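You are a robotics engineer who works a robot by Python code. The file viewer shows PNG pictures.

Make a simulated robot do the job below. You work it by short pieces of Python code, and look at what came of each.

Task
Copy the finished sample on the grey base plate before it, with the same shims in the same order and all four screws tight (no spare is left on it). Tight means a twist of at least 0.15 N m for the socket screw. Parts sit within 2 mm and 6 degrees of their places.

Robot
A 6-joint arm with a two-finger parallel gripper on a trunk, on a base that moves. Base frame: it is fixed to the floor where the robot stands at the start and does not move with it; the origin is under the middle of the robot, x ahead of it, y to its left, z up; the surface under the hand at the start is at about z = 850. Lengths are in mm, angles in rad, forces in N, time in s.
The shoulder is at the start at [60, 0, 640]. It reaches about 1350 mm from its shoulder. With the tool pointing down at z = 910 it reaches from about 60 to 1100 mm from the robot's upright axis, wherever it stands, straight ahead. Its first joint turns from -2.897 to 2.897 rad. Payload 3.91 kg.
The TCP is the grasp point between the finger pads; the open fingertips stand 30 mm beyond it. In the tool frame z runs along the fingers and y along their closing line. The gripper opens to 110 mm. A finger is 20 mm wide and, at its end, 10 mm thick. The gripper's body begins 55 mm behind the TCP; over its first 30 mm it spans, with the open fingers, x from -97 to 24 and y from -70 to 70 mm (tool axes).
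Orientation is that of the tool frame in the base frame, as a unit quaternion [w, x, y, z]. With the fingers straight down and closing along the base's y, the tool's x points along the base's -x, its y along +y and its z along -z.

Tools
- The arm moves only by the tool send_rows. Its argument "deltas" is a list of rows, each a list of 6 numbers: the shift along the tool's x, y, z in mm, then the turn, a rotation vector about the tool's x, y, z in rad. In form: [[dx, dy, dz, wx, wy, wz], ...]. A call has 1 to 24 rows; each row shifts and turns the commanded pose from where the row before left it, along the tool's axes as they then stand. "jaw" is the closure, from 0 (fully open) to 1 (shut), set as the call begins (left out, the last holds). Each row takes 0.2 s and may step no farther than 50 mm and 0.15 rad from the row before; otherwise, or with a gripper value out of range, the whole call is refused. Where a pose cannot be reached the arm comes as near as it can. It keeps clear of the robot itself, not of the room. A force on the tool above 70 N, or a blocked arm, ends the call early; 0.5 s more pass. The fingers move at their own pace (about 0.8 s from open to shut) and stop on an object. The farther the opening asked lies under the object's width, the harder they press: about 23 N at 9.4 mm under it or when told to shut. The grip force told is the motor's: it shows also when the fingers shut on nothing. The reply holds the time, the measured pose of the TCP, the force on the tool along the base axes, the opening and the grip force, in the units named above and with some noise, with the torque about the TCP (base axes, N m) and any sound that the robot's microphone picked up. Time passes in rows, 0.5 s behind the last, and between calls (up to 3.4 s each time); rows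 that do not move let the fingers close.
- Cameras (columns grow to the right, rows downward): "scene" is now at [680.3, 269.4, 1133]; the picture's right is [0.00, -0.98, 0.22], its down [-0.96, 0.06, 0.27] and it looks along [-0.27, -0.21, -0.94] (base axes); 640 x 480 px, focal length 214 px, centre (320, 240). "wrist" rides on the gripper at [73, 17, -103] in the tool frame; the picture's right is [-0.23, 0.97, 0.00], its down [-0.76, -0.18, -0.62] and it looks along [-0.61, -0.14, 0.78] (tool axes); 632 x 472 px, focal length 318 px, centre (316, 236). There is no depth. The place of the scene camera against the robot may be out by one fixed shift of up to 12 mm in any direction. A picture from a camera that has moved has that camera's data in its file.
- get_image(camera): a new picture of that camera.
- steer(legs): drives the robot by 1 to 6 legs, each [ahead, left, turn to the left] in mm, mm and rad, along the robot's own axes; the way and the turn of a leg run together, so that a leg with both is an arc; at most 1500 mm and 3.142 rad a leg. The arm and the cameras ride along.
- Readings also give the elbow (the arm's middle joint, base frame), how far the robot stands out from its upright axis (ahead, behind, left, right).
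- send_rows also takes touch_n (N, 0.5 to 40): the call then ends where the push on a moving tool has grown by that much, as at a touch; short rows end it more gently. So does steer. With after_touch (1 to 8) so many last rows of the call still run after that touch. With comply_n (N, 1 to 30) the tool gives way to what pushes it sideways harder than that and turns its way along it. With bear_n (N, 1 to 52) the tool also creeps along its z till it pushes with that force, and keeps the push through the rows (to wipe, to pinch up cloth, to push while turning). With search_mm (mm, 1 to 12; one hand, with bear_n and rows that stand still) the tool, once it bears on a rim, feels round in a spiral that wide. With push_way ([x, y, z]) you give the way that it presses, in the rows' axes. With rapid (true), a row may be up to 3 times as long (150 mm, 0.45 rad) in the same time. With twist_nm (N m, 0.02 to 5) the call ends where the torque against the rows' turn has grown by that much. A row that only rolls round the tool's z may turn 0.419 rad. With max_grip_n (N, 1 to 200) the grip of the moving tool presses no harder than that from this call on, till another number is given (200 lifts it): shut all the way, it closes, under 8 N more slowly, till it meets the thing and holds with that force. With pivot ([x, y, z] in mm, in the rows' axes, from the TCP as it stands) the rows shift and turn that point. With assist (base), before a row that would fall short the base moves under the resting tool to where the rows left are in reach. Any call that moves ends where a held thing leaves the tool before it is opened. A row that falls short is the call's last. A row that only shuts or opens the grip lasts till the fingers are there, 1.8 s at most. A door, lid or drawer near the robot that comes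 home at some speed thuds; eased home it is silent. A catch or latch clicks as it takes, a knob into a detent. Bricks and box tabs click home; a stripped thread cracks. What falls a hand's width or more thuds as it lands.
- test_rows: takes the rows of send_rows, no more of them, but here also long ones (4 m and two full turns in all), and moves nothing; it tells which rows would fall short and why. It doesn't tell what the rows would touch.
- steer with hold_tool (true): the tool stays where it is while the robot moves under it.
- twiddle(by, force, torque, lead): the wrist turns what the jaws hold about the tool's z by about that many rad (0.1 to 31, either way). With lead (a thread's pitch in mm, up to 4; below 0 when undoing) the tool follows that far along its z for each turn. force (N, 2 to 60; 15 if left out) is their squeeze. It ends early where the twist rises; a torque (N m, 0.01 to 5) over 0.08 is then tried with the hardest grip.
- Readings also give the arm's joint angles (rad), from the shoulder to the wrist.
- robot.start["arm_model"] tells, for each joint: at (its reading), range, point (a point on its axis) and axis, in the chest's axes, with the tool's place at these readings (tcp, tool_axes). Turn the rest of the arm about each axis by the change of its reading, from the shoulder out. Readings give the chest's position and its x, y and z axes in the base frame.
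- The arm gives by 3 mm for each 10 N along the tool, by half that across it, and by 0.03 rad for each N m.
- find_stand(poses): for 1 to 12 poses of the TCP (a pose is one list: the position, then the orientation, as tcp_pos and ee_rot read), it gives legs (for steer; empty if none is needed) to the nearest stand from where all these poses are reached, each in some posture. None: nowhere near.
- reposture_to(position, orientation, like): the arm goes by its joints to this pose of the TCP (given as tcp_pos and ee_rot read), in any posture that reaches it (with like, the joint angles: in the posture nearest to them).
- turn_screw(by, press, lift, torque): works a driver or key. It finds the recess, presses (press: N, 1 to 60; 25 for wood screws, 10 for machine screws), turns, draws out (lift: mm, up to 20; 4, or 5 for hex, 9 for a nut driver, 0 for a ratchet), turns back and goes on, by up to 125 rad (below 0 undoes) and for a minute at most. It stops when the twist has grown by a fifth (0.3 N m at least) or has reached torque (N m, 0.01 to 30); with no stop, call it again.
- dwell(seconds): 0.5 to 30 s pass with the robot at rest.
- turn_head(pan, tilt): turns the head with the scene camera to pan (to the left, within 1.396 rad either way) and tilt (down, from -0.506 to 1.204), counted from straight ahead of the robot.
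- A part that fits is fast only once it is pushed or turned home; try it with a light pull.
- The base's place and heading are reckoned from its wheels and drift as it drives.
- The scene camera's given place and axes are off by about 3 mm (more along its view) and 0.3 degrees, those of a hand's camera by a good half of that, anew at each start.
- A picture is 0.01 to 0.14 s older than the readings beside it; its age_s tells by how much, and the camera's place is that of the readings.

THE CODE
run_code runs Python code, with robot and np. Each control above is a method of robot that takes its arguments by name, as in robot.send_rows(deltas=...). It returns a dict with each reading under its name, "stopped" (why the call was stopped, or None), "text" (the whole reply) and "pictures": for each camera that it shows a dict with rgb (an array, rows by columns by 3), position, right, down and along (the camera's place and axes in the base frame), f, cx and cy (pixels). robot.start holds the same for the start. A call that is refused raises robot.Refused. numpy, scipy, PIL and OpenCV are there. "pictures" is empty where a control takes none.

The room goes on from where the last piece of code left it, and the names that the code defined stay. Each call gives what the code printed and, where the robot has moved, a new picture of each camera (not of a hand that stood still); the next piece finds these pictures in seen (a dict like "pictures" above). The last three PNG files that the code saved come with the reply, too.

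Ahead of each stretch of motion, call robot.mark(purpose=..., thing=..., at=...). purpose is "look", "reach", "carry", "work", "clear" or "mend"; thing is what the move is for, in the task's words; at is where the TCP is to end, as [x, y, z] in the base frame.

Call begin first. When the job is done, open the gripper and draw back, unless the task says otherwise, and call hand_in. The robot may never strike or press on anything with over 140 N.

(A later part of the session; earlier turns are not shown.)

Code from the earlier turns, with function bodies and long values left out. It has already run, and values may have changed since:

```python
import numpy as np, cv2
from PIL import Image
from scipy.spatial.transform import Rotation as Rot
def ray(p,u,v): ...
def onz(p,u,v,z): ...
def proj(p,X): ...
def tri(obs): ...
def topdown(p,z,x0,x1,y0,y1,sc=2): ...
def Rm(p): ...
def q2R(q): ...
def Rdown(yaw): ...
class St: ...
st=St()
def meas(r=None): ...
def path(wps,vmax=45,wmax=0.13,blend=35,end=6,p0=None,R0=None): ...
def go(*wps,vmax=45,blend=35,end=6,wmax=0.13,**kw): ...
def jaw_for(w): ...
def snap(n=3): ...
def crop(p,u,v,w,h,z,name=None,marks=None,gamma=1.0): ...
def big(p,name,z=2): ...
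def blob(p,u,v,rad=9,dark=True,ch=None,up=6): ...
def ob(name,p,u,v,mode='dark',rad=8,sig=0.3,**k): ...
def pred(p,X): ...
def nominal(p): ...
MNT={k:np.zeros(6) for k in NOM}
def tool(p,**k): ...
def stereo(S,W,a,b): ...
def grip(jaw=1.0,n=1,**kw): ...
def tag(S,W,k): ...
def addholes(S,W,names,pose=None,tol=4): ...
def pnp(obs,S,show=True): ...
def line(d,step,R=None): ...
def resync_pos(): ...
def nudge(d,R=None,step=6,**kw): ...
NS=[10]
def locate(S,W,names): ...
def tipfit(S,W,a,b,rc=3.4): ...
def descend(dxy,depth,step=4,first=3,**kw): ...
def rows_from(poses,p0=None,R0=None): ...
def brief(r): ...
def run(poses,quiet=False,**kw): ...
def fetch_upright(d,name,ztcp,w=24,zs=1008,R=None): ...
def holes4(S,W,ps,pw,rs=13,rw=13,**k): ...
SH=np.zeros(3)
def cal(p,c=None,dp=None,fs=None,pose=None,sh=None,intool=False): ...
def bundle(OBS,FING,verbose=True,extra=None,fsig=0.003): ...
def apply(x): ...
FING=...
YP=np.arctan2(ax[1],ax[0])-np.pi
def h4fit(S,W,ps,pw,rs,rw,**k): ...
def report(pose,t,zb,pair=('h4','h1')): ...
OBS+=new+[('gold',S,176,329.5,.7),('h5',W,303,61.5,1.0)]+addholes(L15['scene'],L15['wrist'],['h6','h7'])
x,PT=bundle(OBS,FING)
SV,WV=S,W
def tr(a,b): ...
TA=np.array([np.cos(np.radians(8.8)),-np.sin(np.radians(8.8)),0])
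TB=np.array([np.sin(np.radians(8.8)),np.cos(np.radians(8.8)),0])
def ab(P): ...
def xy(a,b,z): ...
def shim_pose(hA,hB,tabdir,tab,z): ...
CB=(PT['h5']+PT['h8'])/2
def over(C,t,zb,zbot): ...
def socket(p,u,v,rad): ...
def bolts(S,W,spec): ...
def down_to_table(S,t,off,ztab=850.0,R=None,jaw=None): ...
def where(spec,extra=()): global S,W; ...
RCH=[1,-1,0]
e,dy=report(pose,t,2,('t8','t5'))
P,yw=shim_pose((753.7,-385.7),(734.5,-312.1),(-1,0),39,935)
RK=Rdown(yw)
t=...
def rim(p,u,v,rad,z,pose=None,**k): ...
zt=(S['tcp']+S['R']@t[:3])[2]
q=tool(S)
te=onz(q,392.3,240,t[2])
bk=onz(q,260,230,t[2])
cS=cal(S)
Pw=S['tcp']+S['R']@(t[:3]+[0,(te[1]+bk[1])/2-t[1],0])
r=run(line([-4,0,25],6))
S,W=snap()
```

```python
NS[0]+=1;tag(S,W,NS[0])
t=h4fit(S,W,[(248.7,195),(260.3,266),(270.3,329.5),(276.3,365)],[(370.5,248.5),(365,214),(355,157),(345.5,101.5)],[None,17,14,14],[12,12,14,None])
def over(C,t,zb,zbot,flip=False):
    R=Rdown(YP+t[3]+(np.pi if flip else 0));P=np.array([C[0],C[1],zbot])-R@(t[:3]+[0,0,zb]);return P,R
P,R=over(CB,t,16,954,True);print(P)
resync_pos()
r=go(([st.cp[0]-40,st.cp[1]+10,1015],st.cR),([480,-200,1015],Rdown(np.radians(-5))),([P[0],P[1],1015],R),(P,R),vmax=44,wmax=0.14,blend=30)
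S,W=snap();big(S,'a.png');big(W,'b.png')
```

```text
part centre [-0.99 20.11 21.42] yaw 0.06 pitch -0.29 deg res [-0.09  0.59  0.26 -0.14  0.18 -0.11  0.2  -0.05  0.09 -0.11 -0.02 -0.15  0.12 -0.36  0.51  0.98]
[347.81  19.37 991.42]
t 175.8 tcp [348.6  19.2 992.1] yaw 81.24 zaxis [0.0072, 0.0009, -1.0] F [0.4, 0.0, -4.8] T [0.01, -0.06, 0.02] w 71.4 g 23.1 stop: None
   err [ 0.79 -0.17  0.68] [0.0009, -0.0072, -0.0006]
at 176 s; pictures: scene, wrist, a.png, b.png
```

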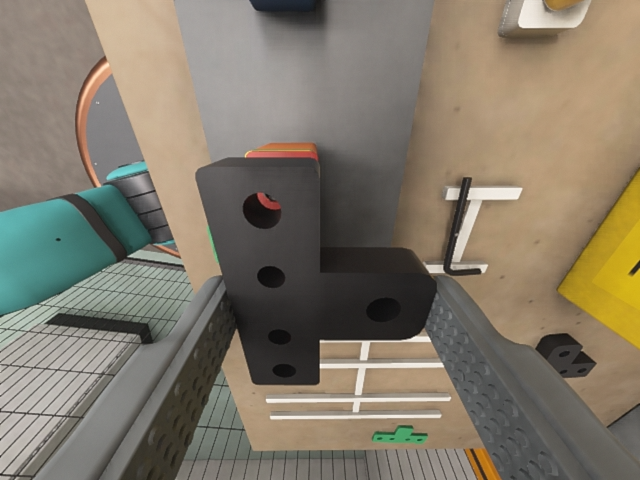

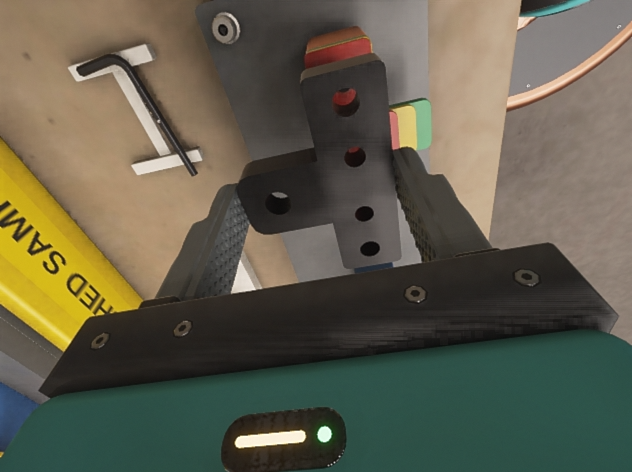

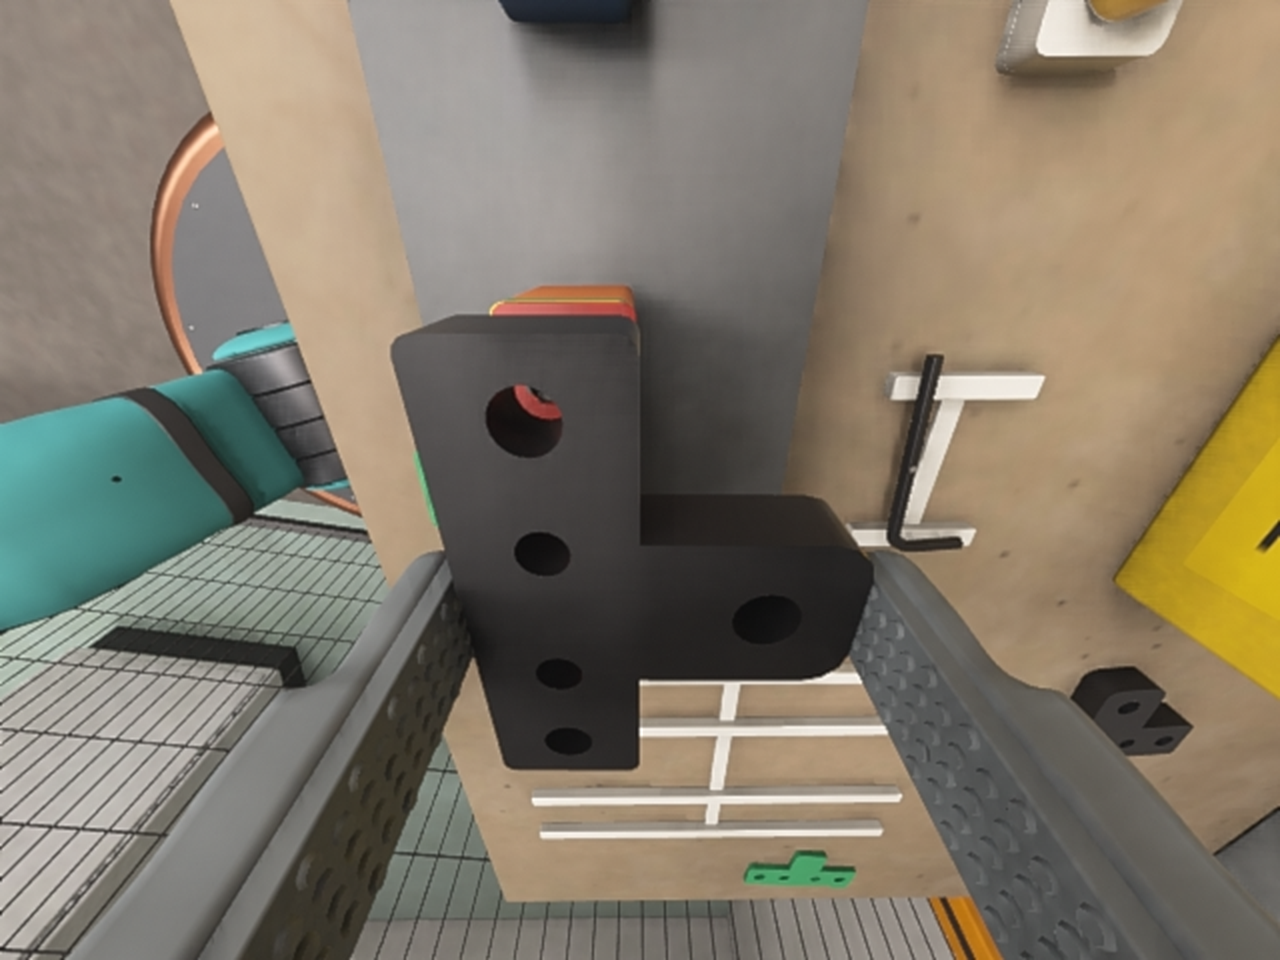

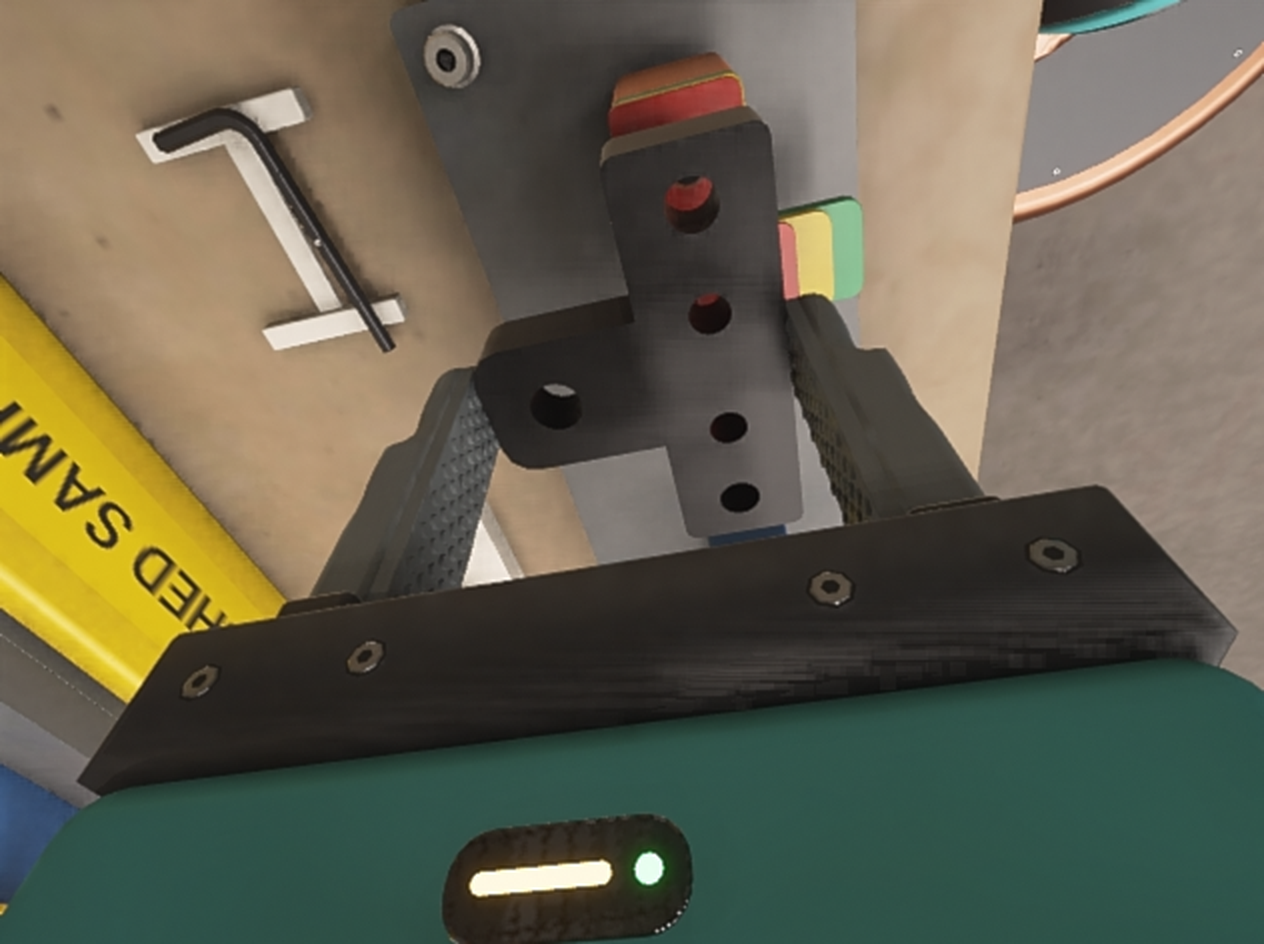

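```python
NS[0]+=1;tag(S,W,NS[0])
t=h4fit(S,W,[(262.3,210.5),(271.3,276.7),(279.7,337),(284,370.5)],[(370,248.5),(364.3,213.7),(355,157),(346,102)],[None,None,14,14],[12,12,None,None])
print([(i,L['scene'].get('stop'),L['scene']['tcp'].tolist()) for i,L in enumerate(st.log)][-16:])
LR=[L for L in st.log if abs(L['scene']['tcp'][2]-986.7)<0.05][0]
A=crop(LR['scene'],105,165,160,160,5);B=crop(LR['wrist'],535,100,160,160,5)
Image.fromarray(np.hstack([A,B])).save('a.png')
A=crop(S,475,225,160,160,5);B=crop(W,135,110,160,160,5)
Image.fromarray(np.hstack([A,B])).save('b.png')
```

```text
part centre [-0.94 20.05 21.41] yaw 0.17 pitch -0.29 deg res [-0.12  0.22 -0.03  0.06 -0.02 -0.15 -0.13 -0.04 -0.16 -0.14 -0.18 -0.22 -0.05  0.13  0.02  0.33]
[(22, 24, [570.5, -391.6, 904.0]), (23, 25, [314.6, 25.7, 985.7]), (24, None, [314.5, 23.3, 945.8]), (25, 26, [683.6, -481.7, 931.8]), (26, 27, [675.7, -480.1, 906.5]), (27, 28, [327.3, -3.6, 988.7]), (28, 29, [324.3, -6.1, 983.5]), (29, None, [323.3, -4.9, 951.1]), (30, 30, [570.8, -496.5, 922.4]), (31, 31, [568.4, -493.3, 899.9]), (32, 32, [324.6, 24.5, 986.7]), (33, 33, [322.4, 23.5, 982.3]), (34, None, [323.1, 22.6, 953.3]), (35, 34, [725.9, -354.4, 934.0]), (36, 35, [718.2, -353.9, 910.0]), (37, 36, [348.6, 19.2, 992.1])]
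crop None u0 25 v0 85 z 5
crop None u0 455 v0 20 z 5
crop None u0 395 v0 145 z 5
crop None u0 55 v0 30 z 5
at 176 s; pictures: a.png, b.png
```

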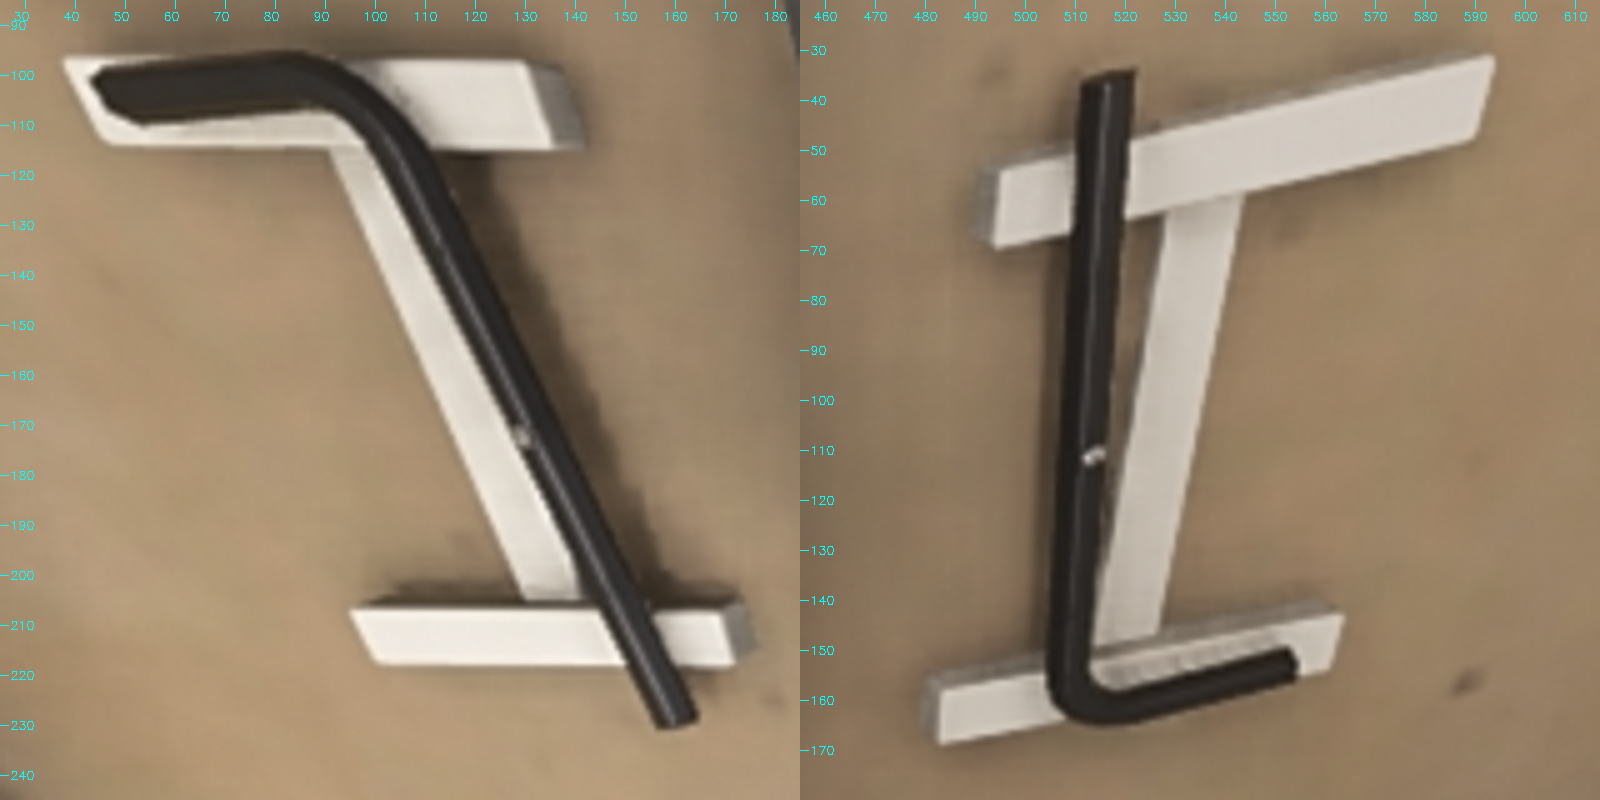

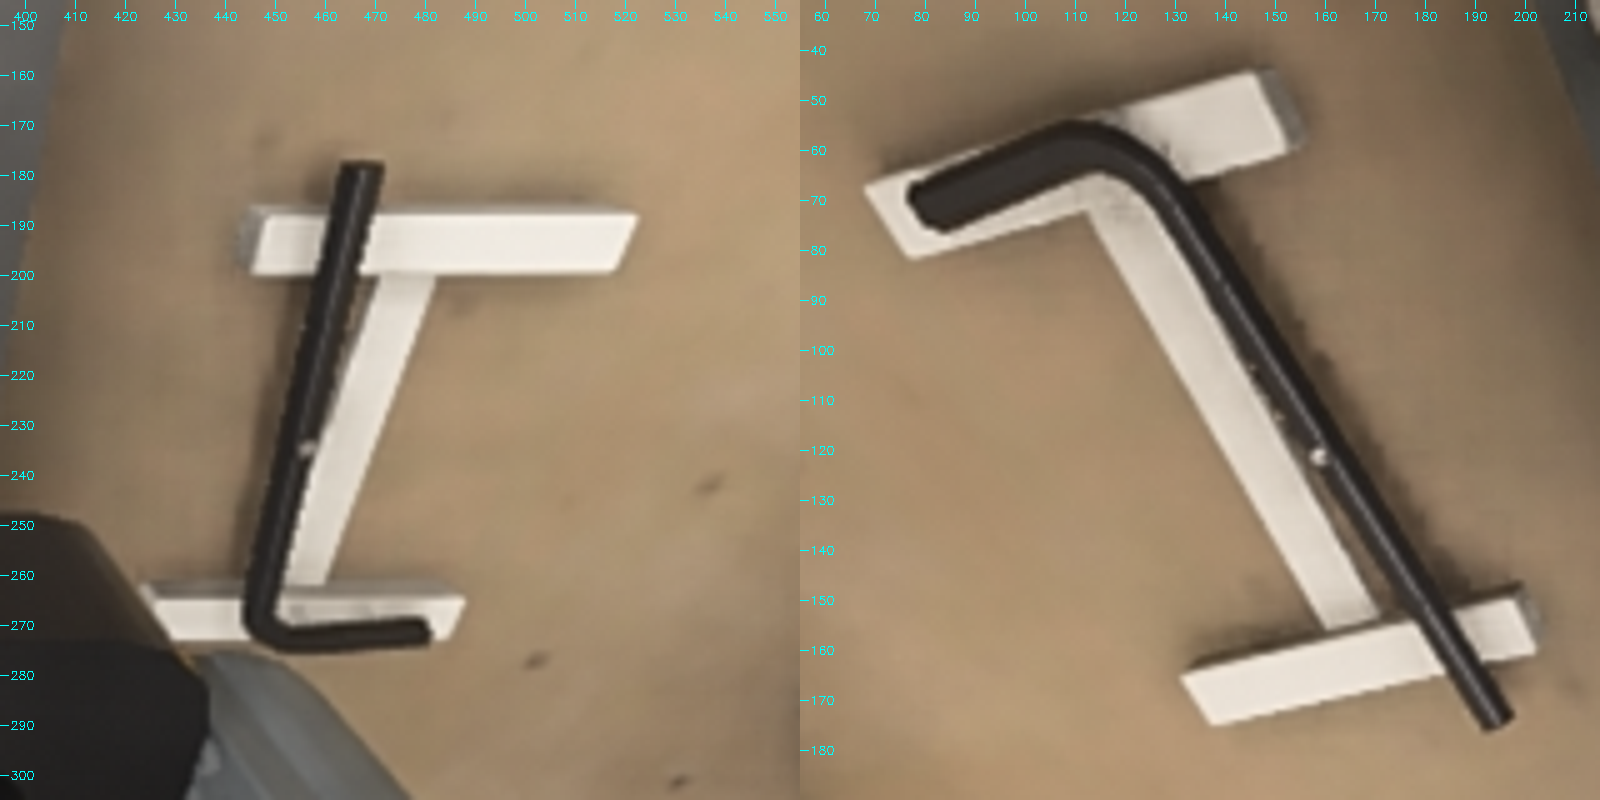

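```python
RC=dict(rA=[(37.7,96.3),(560.5,154),(484.3,273),(67.7,67.3)],rB=[(46.3,113.8),(563.7,142.5),(488.3,264.3),(77,82)],rC=[(94.7,206.5),(590,47.8),(517.7,199.3),(131,165.3)],
rD=[(100.3,217.8),(594,31),(522.7,187.8),(137.7,175)],rE=[(172,218.2),(495.2,54.2),(449,187.9),(202.7,160.3)],rF=[(168.5,206.8),(493.7,70),(445,199.7),(197.7,149.7)],
rG=[(129.7,97.2),(483,169),None,(145.7,44.3)],rH=[(135.3,114.7),(482.7,158),None,(152.7,60.3)])
for n,l in RC.items():
    for p,uv in zip((LR['scene'],LR['wrist'],S,W),l):
        if uv: OBS.append((n,p,uv[0],uv[1],.5))
OBS+=bolts(LR['scene'],LR['wrist'],[('bolt3',LR['scene']),('bolt4',LR['scene']),('bolt3',LR['wrist']),('bolt4',LR['wrist'])])+bolts(S,W,[('bolt3',W)])
def rebundle():
    global PT
    x,P2=bundle(OBS,FING);apply(x);PT.update(P2)
    for k in(1,4,5,8): PT['t%d'%k]=PT['h%d'%k]+[0,0,72]
rebundle()
pose=pnp([o for o in OBS if o[1] is S or o[1] is W],S)
t=h4fit(S,W,[(262.3,210.5),(271.3,276.7),(279.7,337),(284,370.5)],[(370,248.5),(364.3,213.7),(355,157),(346,102)],[None,None,14,14],[12,12,None,None])
e,dy=report(pose,t,16,('t5','t8'))
```

```text
[('bolt3', 's', 203.8, 100.5), ('bolt4', 's', 390.6, 102.6), ('bolt3', 'w', 415.5, 197.5), ('bolt4', 'w', 289.1, 221.0)]
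[('bolt3', 'w', 223.0, 30.2)]
  res sbolt wrist 0 [-0.88  1.02]
  res sbolt scene 0 [-0.83  0.51]
  res h1 wrist 18 [0.58 1.01]
  res gold scene 21 [-0.8   0.21]
  fing scene 110 1 -1 [-1.7   0.91]
  fing wrist 110 -1 -1 [ 0.39 -1.34]
cost 57.986448688091244 602 scene [-0.0927, 2.3818, -6.9031, -0.0008, 0.0005, 0.0018] wrist [1.9048, 0.194, -3.7816, -0.0026, -0.0011, -0.0012] finger,f,sh [9.5127, 0.8065, -0.001, -0.0022, -1.6274, 2.0704]
pnp 15 d [-0.08  0.73 -0.88] [ 0.04 -1.32 -1.49] rms 0.1161530094648786 []
part centre [-0.96 20.1  21.42] yaw 0.16 pitch -0.30 deg res [-0.07  0.22  0.01  0.05  0.02 -0.15 -0.09 -0.03 -0.06 -0.12 -0.1  -0.2  -0.    0.12  0.05  0.31]
t5 hole bottom at [335.08  61.61 953.92] needs [-1.14 -0.79]
t8 hole bottom at [323.19 -13.45 953.36] needs [-0.93 -0.81]
dyaw 0.16 deg normal [0.0093, 0.006, -0.9999]
at 176 s; pictures: none, as the robot has not moved
```

```python
def corner(p,u,v,r=3):
    g=cv2.cvtColor(p['rgb'],cv2.COLOR_RGB2GRAY).astype(np.float32)
    c=cv2.cornerSubPix(g,np.array([[[u-.5,v-.5]]],np.float32),(r,r),(-1,-1),(3,30,0.01))[0,0];return c[0]+.5,c[1]+.5
def track(pold,pnew,obs,half=7,search=10):
    """follow landmarks from one picture to the next by template matching"""
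    out=[];up=4
    g0=cv2.resize(pold['rgb'],None,fx=up,fy=up,interpolation=cv2.INTER_CUBIC);g1=cv2.resize(pnew['rgb'],None,fx=up,fy=up,interpolation=cv2.INTER_CUBIC)
    for n,p,u,v,sg in obs:
        if p is not pold: continue
        d=proj(cal(pnew),PT[n])-proj(cal(pold),PT[n]);U,V=u+d[0],v+d[1]
        a,b=int(round(u*up)),int(round(v*up));A,B=int(round(U*up)),int(round(V*up));h=half*up;s_=(half+search)*up
        if min(a-h,b-h,A-s_,B-s_)<0 or max(a+h,A+s_)>g0.shape[1] or max(b+h,B+s_)>g0.shape[0]: continue
        m=cv2.matchTemplate(g1[B-s_:B+s_,A-s_:A+s_],g0[b-h:b+h,a-h:a+h],cv2.TM_CCOEFF_NORMED);_,mx,_,loc=cv2.minMaxLoc(m)
        if mx>0.93: out.append((n,pnew,u+(A-s_+loc[0]+h-a)/up,v+(B-s_+loc[1]+h-b)/up,sg))
    return out
def relook(obs):
    global S,W
    S_,W_=S,W;S,W=snap();NS[0]+=1;tag(S,W,NS[0]);o=track(S_,S,obs)+track(W_,W,obs);return o,pnp(o,S)
o=[o for o in OBS if o[1] is S or o[1] is W]
r=nudge([-0.7,-0.6,-3],R=Rot.from_rotvec([-0.004,0.007,dy]).as_matrix()@st.cR)
o,pose=relook(o);e,dy=report(pose,t,16,('t5','t8'))
```

```text
t 176.3 tcp [347.8  19.  988.2] yaw 81.08 zaxis [-0.0026, 0.003, -1.0] F [-0.1, 0.2, -5.2] T [-0.03, -0.05, -0.01] w 71.4 g 23.0 stop: None
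   err [ 0.69  0.23 -0.22] [0.007, -0.0044, -0.0062]
pnp 15 d [-0.35  0.14  0.  ] [-0.84 -1.18  1.09] rms 0.1420614057730919 []
t5 hole bottom at [333.65  60.87 951.09] needs [ 0.29 -0.06]
t8 hole bottom at [321.74 -14.18 950.55] needs [ 0.52 -0.08]
dyaw 0.18 deg normal [-0.0006, 0.0073, -1.0]
at 176 s; pictures: scene, wrist
```

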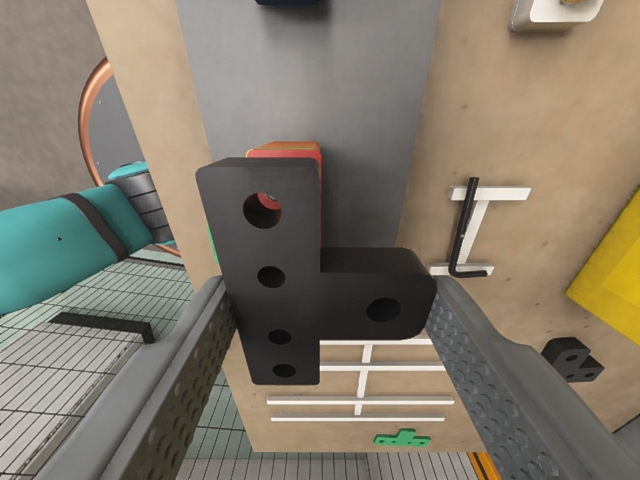

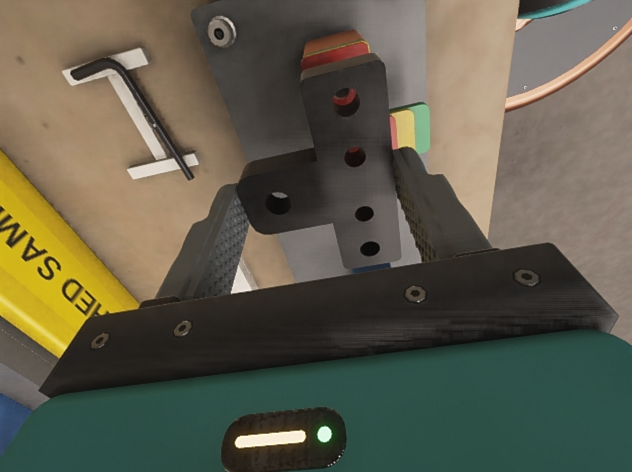

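```python
r=descend(e*0.7,34,step=3,first=1,touch_n=7)
S,W=snap()
```

```text
t 179.1 tcp [346.7  19.9 961.8] yaw 81.08 zaxis [-0.0028, 0.0002, -1.0] F [1.0, 0.5, -5.6] T [-0.05, -0.03, 0.02] w 71.4 g 22.7 stop: stopped in row 12: the force on the tool changed by as much as was asked; the commanded pose now lies on the row's line, as far along as the tool got
   err [0. 0. 0.] [0.0042, -0.0042, -0.0062]
at 179 s; pictures: scene, wrist
```

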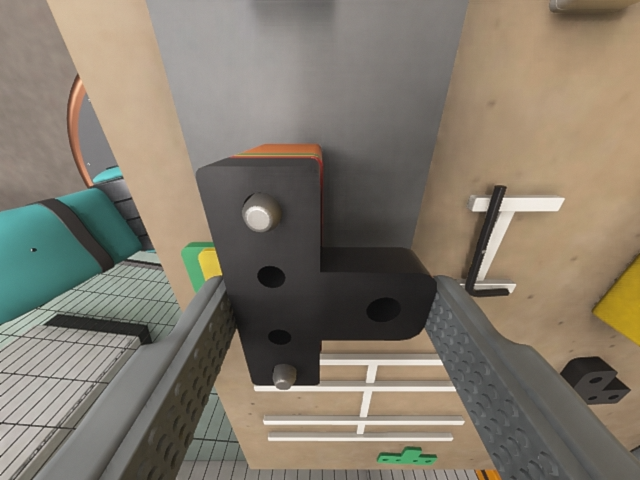

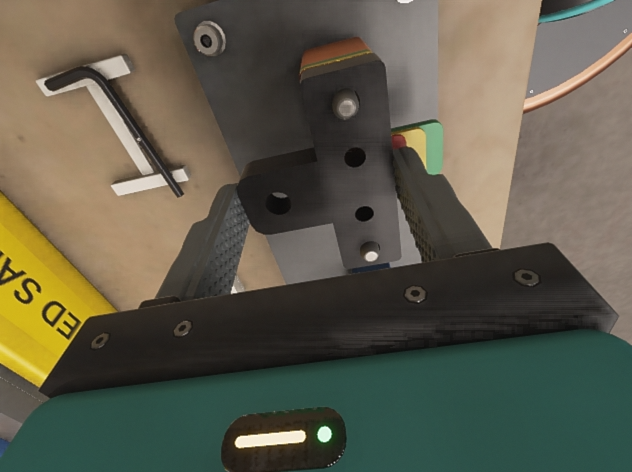

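```python
robot.mark(purpose="clear",thing="black bracket",at=[347,20,1005])
r=grip(jaw_for(86));resync_pos()
RF=Rdown(YP+np.pi);print(PT['s4'])
d=PT['s4']
robot.mark(purpose="reach",thing="first socket screw",at=[float(d[0]),float(d[1]),960])
r=run(path([([st.cp[0],st.cp[1],995],RF)],vmax=30,end=20),quiet=True)
r=go(([st.cp[0]+10,st.cp[1]+20,1010],RF),([d[0],d[1],1010],RF),([d[0],d[1],961],RF),vmax=46,blend=22,jaw=jaw_for(27))
S,W=snap()
crop(S,320,290,160,160,5,'a.png',gamma=0.8);crop(W,320,190,160,160,5,'b.png',gamma=0.8)
```

```text
t 179.7 tcp [346.8  20.1 963.7] yaw 81.24 zaxis [-0.0015, -0.0013, -1.0] F [1.0, 0.5, 0.4] T [0.04, 0.02, 0.01] w 85.6 g 0.0 stop: None
   >> mean force: [0.45, 0.14, -1.46]
   err [0.1 0.2 1.9] [0.0027, -0.0055, -0.0034]
[478.49 308.29 940.74]
t 184.2 tcp [477.7 309.3 960.9] yaw 81.08 zaxis [0.0046, 0.0039, -1.0] F [0.4, -0.4, -0.1] T [0.0, -0.01, 0.06] w 27.0 g 0.1 stop: None
   err [-0.79  1.01 -0.1 ] [0.0039, -0.0046, -0.0023]
crop a.png u0 240 v0 210 z 5
crop b.png u0 240 v0 110 z 5
at 184 s; pictures: scene, wrist, a.png, b.png
```

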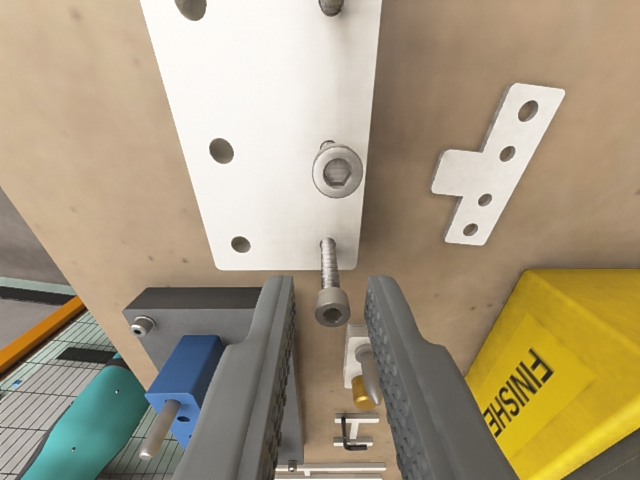

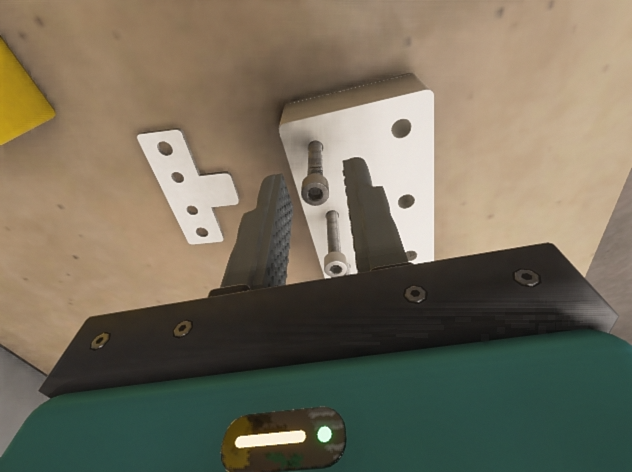

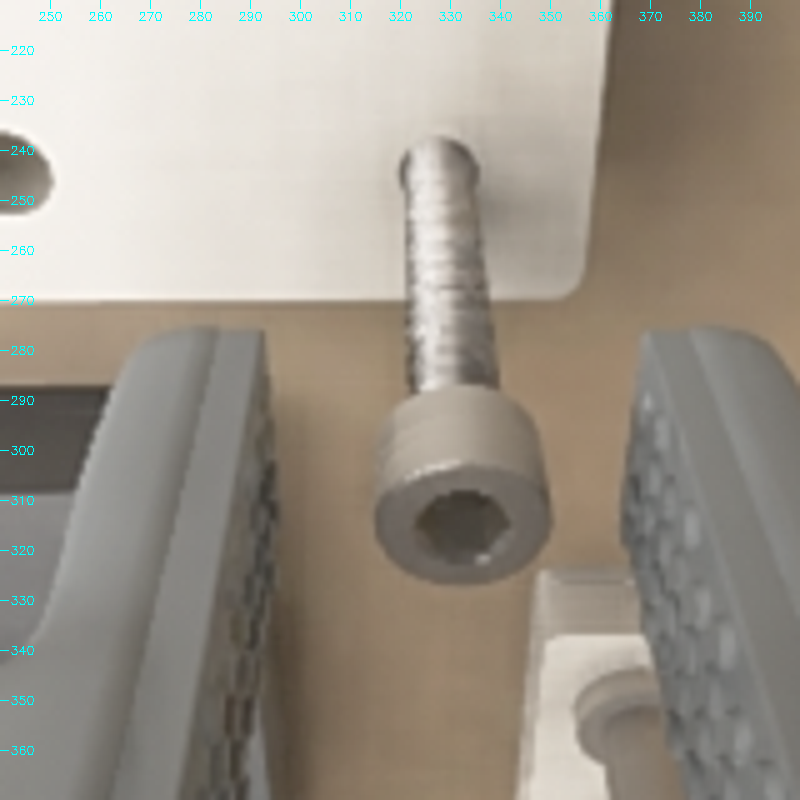

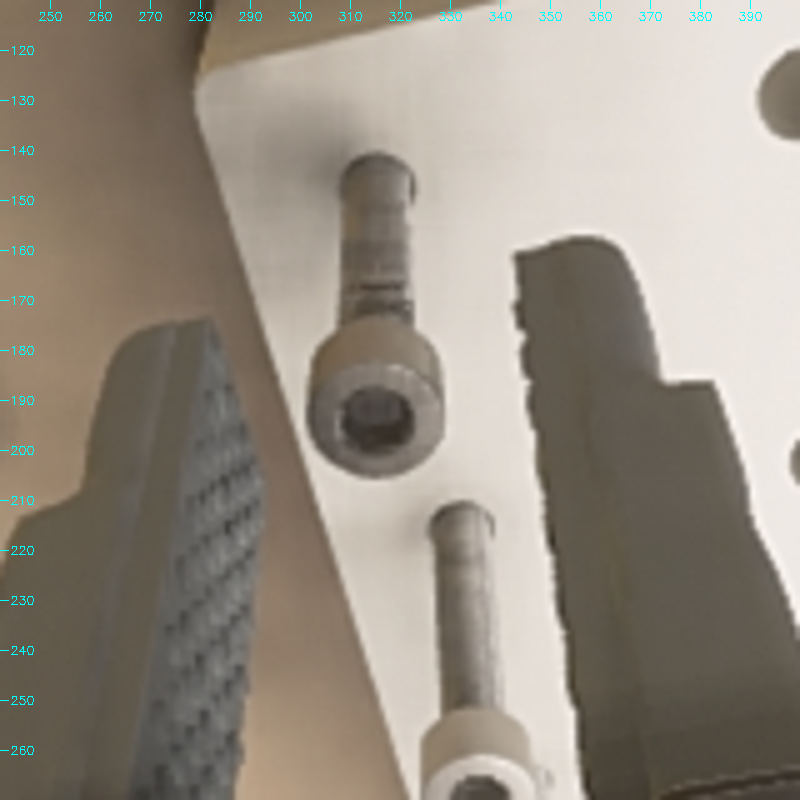

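```python
print(stereo(S,W,(332.5,315.3),(315.3,193.8)))
r=grip(1.0)
robot.mark(purpose="carry",thing="first socket screw, as a hook, to the red shim behind the sample",at=[780,-162,956])
r=run(line([0,0,48],5),touch_n=8)
S,W=snap()
crop(S,325,270,140,160,5,'a.png',gamma=0.8);crop(W,320,160,140,160,5,'b.png',gamma=0.8)
```

```text
(array([ 0.87, -0.39, 20.43]), [[-0.0, -0.0], [-0.0, 0.0]])
t 184.7 tcp [477.5 309.3 960.9] yaw 81.08 zaxis [0.0046, 0.0039, -1.0] F [0.7, 0.4, 1.7] T [0.05, -0.05, -0.03] w 12.4 g 23.4 stop: None
   >> mean force: [-0.1, 0.27, 0.64]
   err [-0.99  1.01 -0.1 ] [0.0039, -0.0046, -0.0023]
t 187.2 tcp [ 477.8  305.7 1010.2] yaw 81.08 zaxis [0.0046, 0.0039, -1.0] F [-1.2, 0.2, -0.7] T [-0.01, -0.02, -0.02] w 12.4 g 22.7 stop: None
   err [-0.69 -2.59  1.2 ] [0.0039, -0.0046, -0.0023]
crop a.png u0 255 v0 190 z 5
crop b.png u0 250 v0 80 z 5
at 187 s; pictures: scene, wrist, a.png, b.png
```

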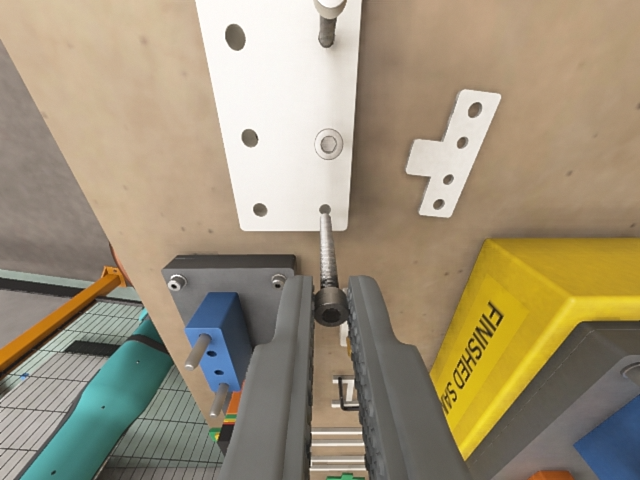

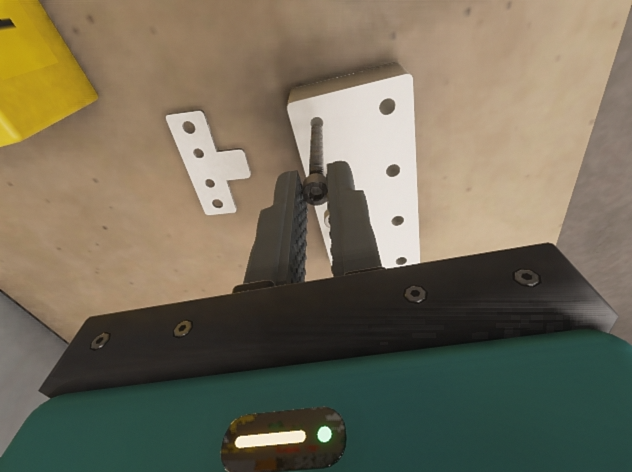

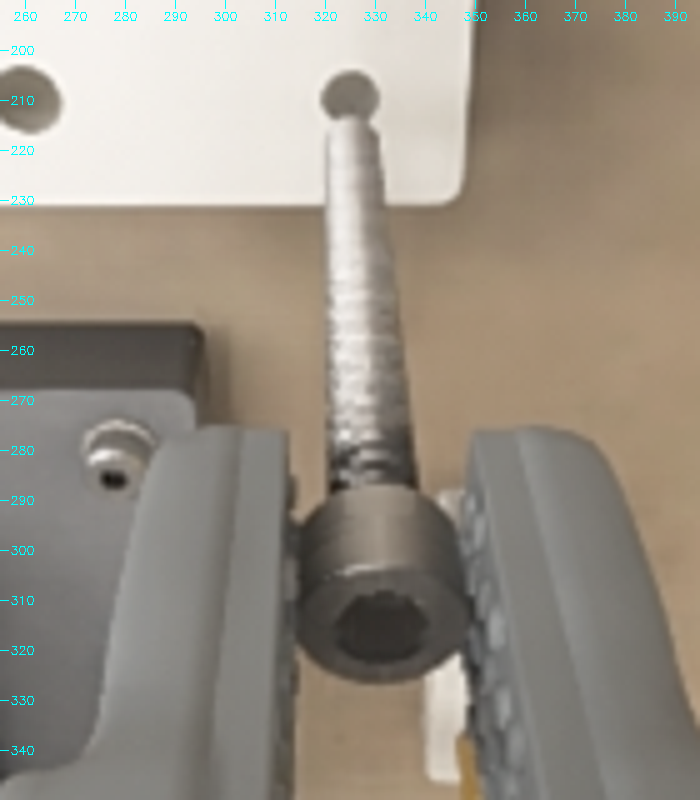

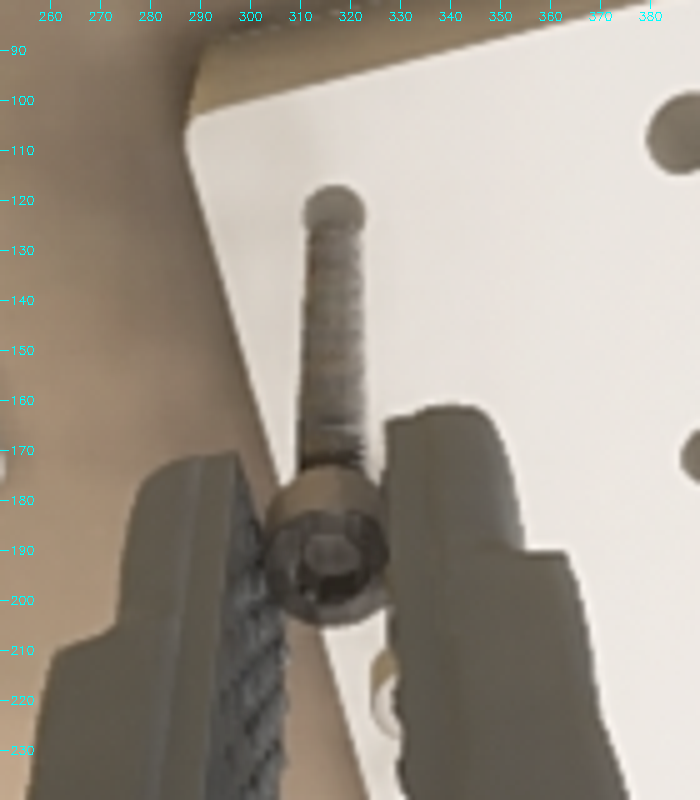

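```python
NS[0]+=1;tag(S,W,NS[0])
head,_=stereo(S,W,(331.6,315.3),(315.8,193.8));print(head)
tip=tipfit(S,W,(325.5,213),(316.8,123.0),rc=3.0)
def boxpts(lo,hi,n=6):
    g=np.stack(np.meshgrid(*[np.linspace(l,h,max(2,int((h-l)/n)+1)) for l,h in zip(lo,hi)],indexing='ij'),-1).reshape(-1,3)
    return g[np.any((g==np.array(lo))|(g==np.array(hi)),1)]
def ball(c,r):
    k=np.arange(400)+.5;ph=np.arccos(1-2*k/400);th=np.pi*(1+5**.5)*k
    return np.array(c)+r*np.stack([np.cos(th)*np.sin(ph),np.sin(th)*np.sin(ph),np.cos(ph)],1)
def handpts(w):
    return {'body':boxpts((-25,-56,-150),(25,56,-55)),'fingers':np.vstack([boxpts((-11,-w/2-22,-55),(11,w/2+22,5)),boxpts((-10,-w/2-11,5),(10,w/2+11,30))]),
    'cam':ball((74,17,-103),28),'head':ball((-72,0,-112),45),'wrist':ball((0,0,-205),68)}
OBST={'wall':((859,-2000,0),(1000,2000,2000)),'plinth':((589,-23,850),(750,332,940)),'plate':((606,-8,940),(738,312,975)),
'stackO':((615,17,965),(678,119,1041)),'armO':((660,49,1014),(719,87,1032)),'gold':((688,55,1030),(713,81,1056)),
'stackB':((615,177,965),(678,279,1041)),'armB':((660,210,1014),(719,248,1032)),'grey':((688,217,1030),(713,242,1080))}
Tab=np.stack([TA,TB,[0,0,1.]])
def clearance(P,R,w=13,show=True):
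    out={}
    for k,pts in handpts(w).items():
        X=(P+pts@R.T)@Tab.T
        for n,(lo,hi) in OBST.items():
            d=np.linalg.norm(np.maximum(np.maximum(np.array(lo)-X,X-np.array(hi)),0),axis=1).min()
            out[(k,n)]=round(float(d),1)
    m=sorted(out.items(),key=lambda kv:kv[1])[:4]
    if show: print(m)
    return m[0]
def lean(deg): return Rot.from_rotvec(-np.radians(deg)*TB).as_matrix()@RF   # top of the hand toward the robot
def tipat(a,b,z,R): return xy(a,b,z)-R@tip
for dg in(8,10,11,12):
    R=lean(dg);print(dg,ab(R@[0,0,1]));clearance(tipat(820,76,850,R),R)
R=lean(10);clearance(tipat(808,-42,850,R),R);clearance(tipat(808,-42,880,R),R)
```

```text
[ 0.84 -0.11 20.4 ]
tip [ -0.62   0.33 109.53] [-0.13 -0.01 -0.12  0.02]
8 [ 0.14  0.   -0.99]
[(('body', 'wall'), 6.1), (('wrist', 'wall'), 14.8), (('body', 'armO'), 19.1), (('body', 'gold'), 21.8)]
10 [ 0.17 -0.   -0.98]
[(('body', 'wall'), 12.1), (('body', 'armO'), 12.2), (('body', 'gold'), 13.9), (('fingers', 'plinth'), 25.4)]
11 [ 0.19  0.   -0.98]
[(('body', 'armO'), 8.9), (('body', 'gold'), 10.1), (('body', 'wall'), 15.1), (('fingers', 'plinth'), 23.5)]
12 [ 0.21  0.   -0.98]
[(('body', 'armO'), 5.8), (('body', 'gold'), 6.5), (('body', 'wall'), 18.1), (('fingers', 'plinth'), 21.7)]
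[(('fingers', 'plinth'), 16.9), (('head', 'gold'), 18.8), (('head', 'armO'), 20.7), (('body', 'wall'), 24.1)]
[(('body', 'wall'), 24.1), (('head', 'gold'), 30.6), (('fingers', 'plinth'), 32.7), (('fingers', 'plate'), 33.9)]
at 187 s; pictures: none, as the robot has not moved
```

```python
RL=lean(10);resync_pos()
wps=[(st.cp+[0,-10,35],RF),(xy(490,-120,1045),RF),(tipat(790,-130,900,RL),RL),(tipat(808,-43,880,RL),RL),(tipat(808,-42,862,RL),RL)]
ps=path(wps,vmax=42,blend=40)
print(len(ps),min((clearance(P,R,show=False) for P,R in ps),key=lambda kv:kv[1]))
print(robot.test_rows(deltas=rows_from(wps))['text'])
r=run(ps)
S,W=snap();big(S,'a.png');big(W,'b.png');print(r['stands out'],r['joint angles'],r['elbow'])
```

```text
25 (('head', 'gold'), 21.9)
every row is in reach
t 193.7 tcp [ 775.1 -162.1  968.5] yaw 80.86 zaxis [0.1748, -0.0238, -0.9843] F [0.2, 0.4, -0.2] T [-0.02, -0.01, -0.01] w 12.4 g 22.8 stop: None
   err [ 1.6   0.77 -1.42] [0.0037, -0.0034, -0.0054]
[824.0, 305.0, 305.0, 305.0] [0.227, 0.169, 0.0, 1.564, 0.017, 1.227, -1.644] [200.8, -36.0, 1216.4]
at 194 s; pictures: scene, wrist, a.png, b.png
```

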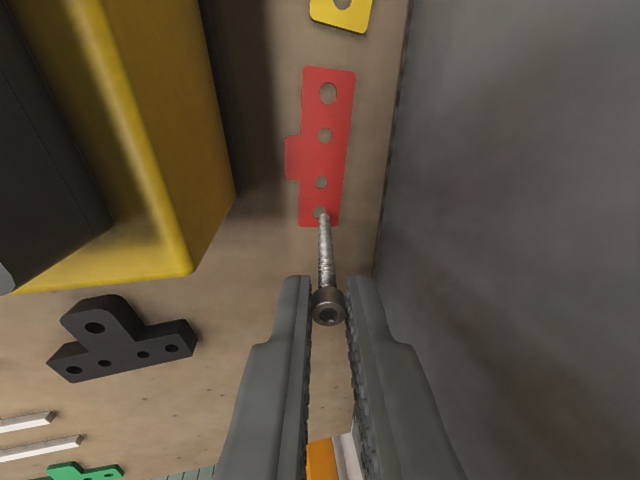

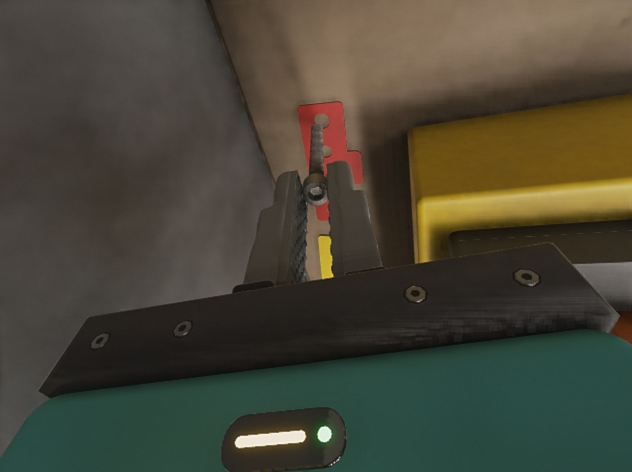

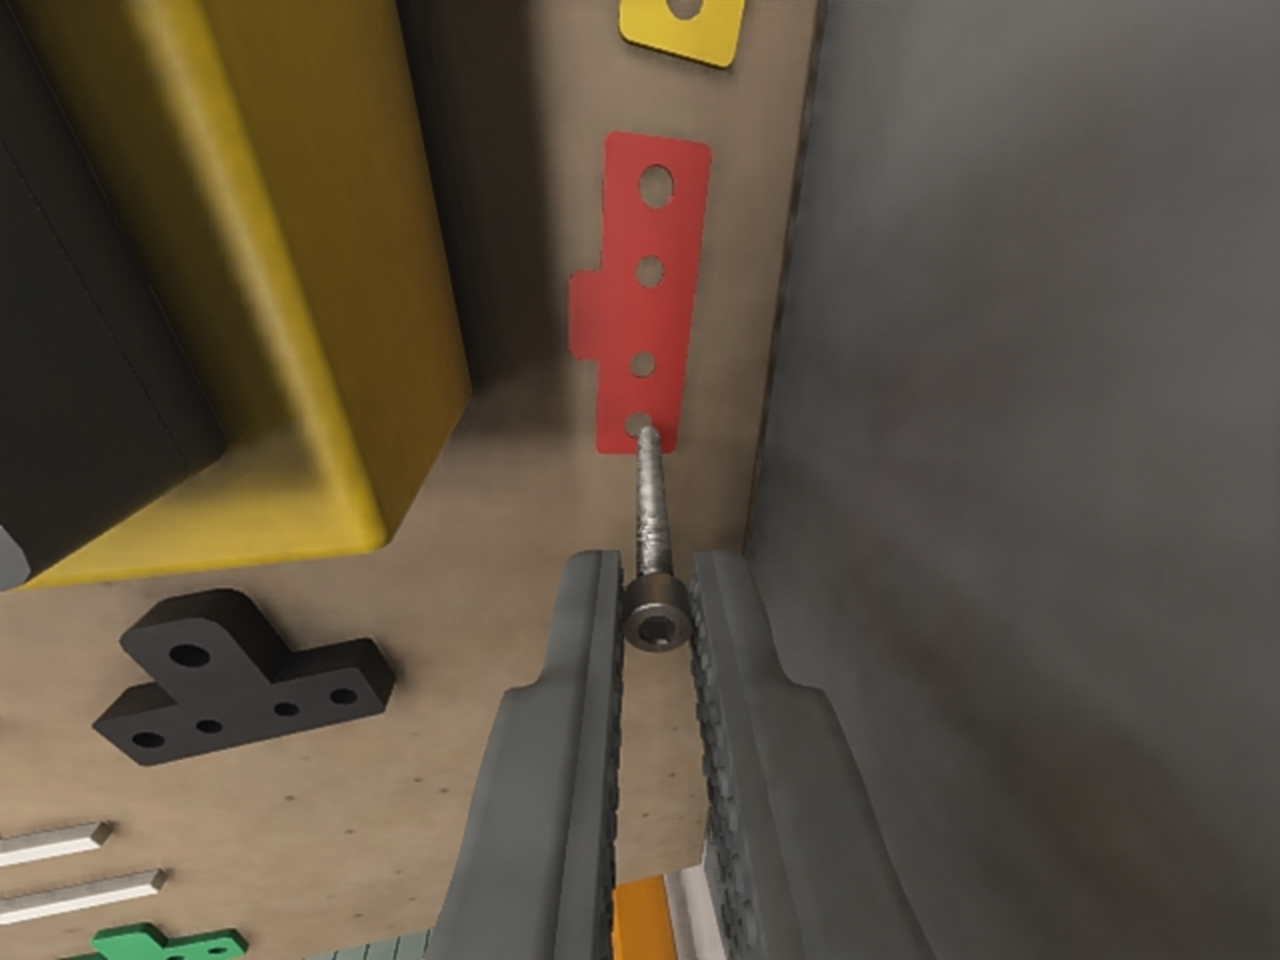

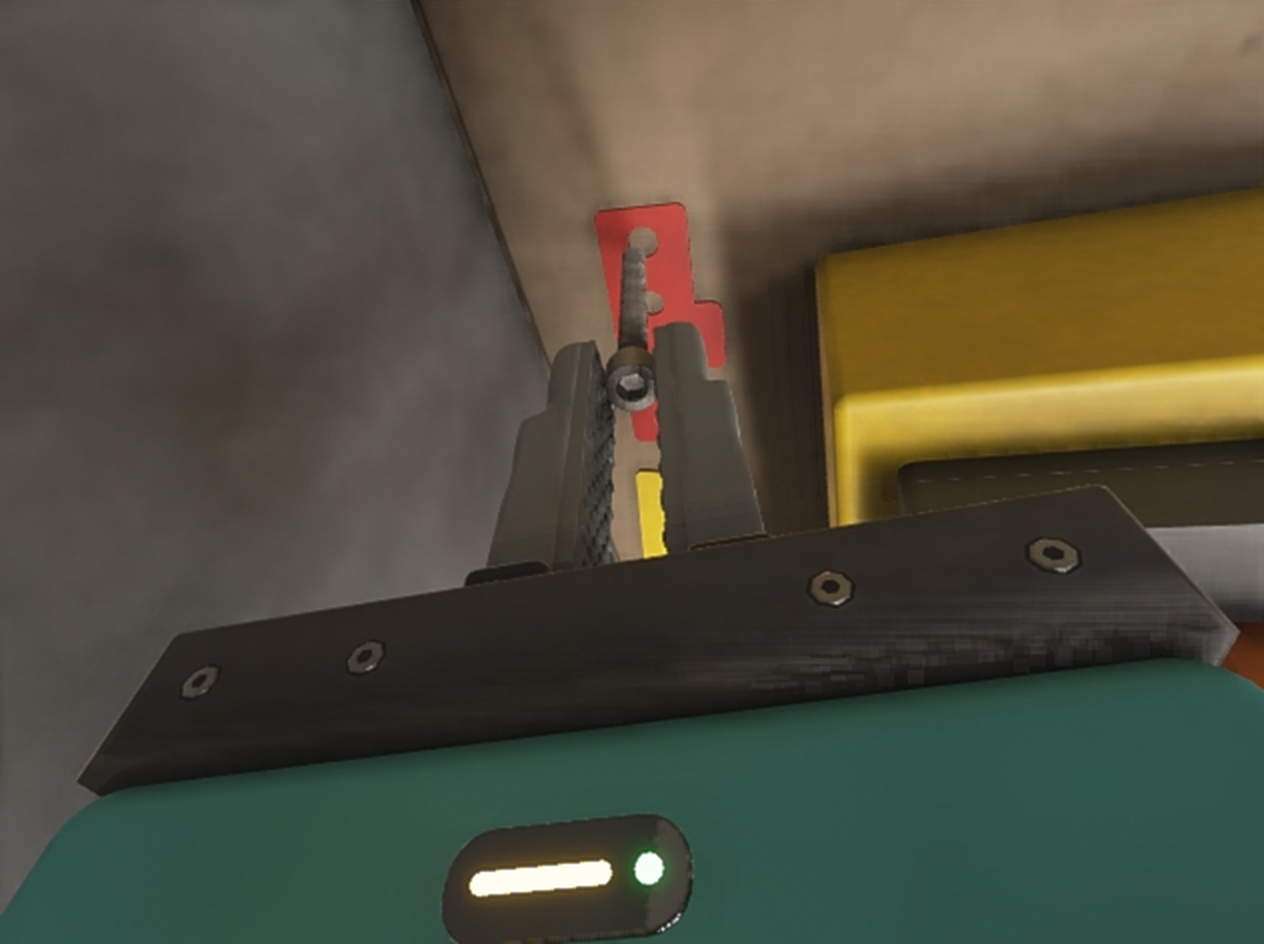

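```python
NS[0]+=1;tag(S,W,NS[0])
SH[2]=6.6
for m in('scene','s0','s1'): MNT[m][2]+=6.6
print(stereo(S,W,(328.6,315),(315.8,193.8)))
t=h4fit(S,W,[(328,93),(325,135.5),(321.3,182),(319,212.5)],[None,None,None,(321.3,120.8)],[14,11,9,None],[0,0,0,None],ch=RCH)
tip=tipfit(S,W,(324,213),(317,123.2),rc=3.0)
cS=cal(S);print('holes',[ab(onz(cS,u,v,851)) for u,v in((328,93),(319,212.5),(342.5,1))],'wall',[ab(onz(cS,u,v,849.5)) for u,v in((407,20),(385,180),(372,270))],'plinth',ab(onz(cS,236,197,849.5)),ab(onz(cS,194,272,940)))
X,e=stereo(S,W,(319,212.5),(321.3,120.8));print(X,e)
dv=S['R']@(X-tip);print(dv,ab(dv))
crop(S,322,215,50,50,12,'a.png');crop(W,320,125,50,50,12,'b.png')
```

```text
(array([ 0.86, -0.16, 20.36]), [[-0.0, -0.0], [-0.0, 0.0]])
part centre [-37.99   0.87 119.5 ] yaw 4.42 pitch 0.57 deg res [ 0.04 -0.03 -0.03 -0.08 -0.03 -0.04 -0.03  0.1  -0.07 -0.07]
tip [ -0.68   0.34 109.24] [-0.3  -0.03 -0.28  0.04]
holes [array([814.24,  34.78, 851.  ]), array([808.  , -40.85, 851.  ]), array([821.49,  74.26, 851.  ])] wall [array([859.41,  69.34, 849.5 ]), array([859.16, -19.14, 849.5 ]), array([ 858.29, -102.78,  849.5 ])] plinth [749.95 -25.61 849.5 ] [751.54 -23.4  940.  ]
[ -0.18   3.8  119.17] [[-0.0, -0.0], [-0.0, 0.0]]
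[ -1.7   -0.19 -10.38] [ -1.65  -0.45 -10.38]
crop a.png u0 297 v0 190 z 12
crop b.png u0 295 v0 100 z 12
at 194 s; pictures: a.png, b.png
```

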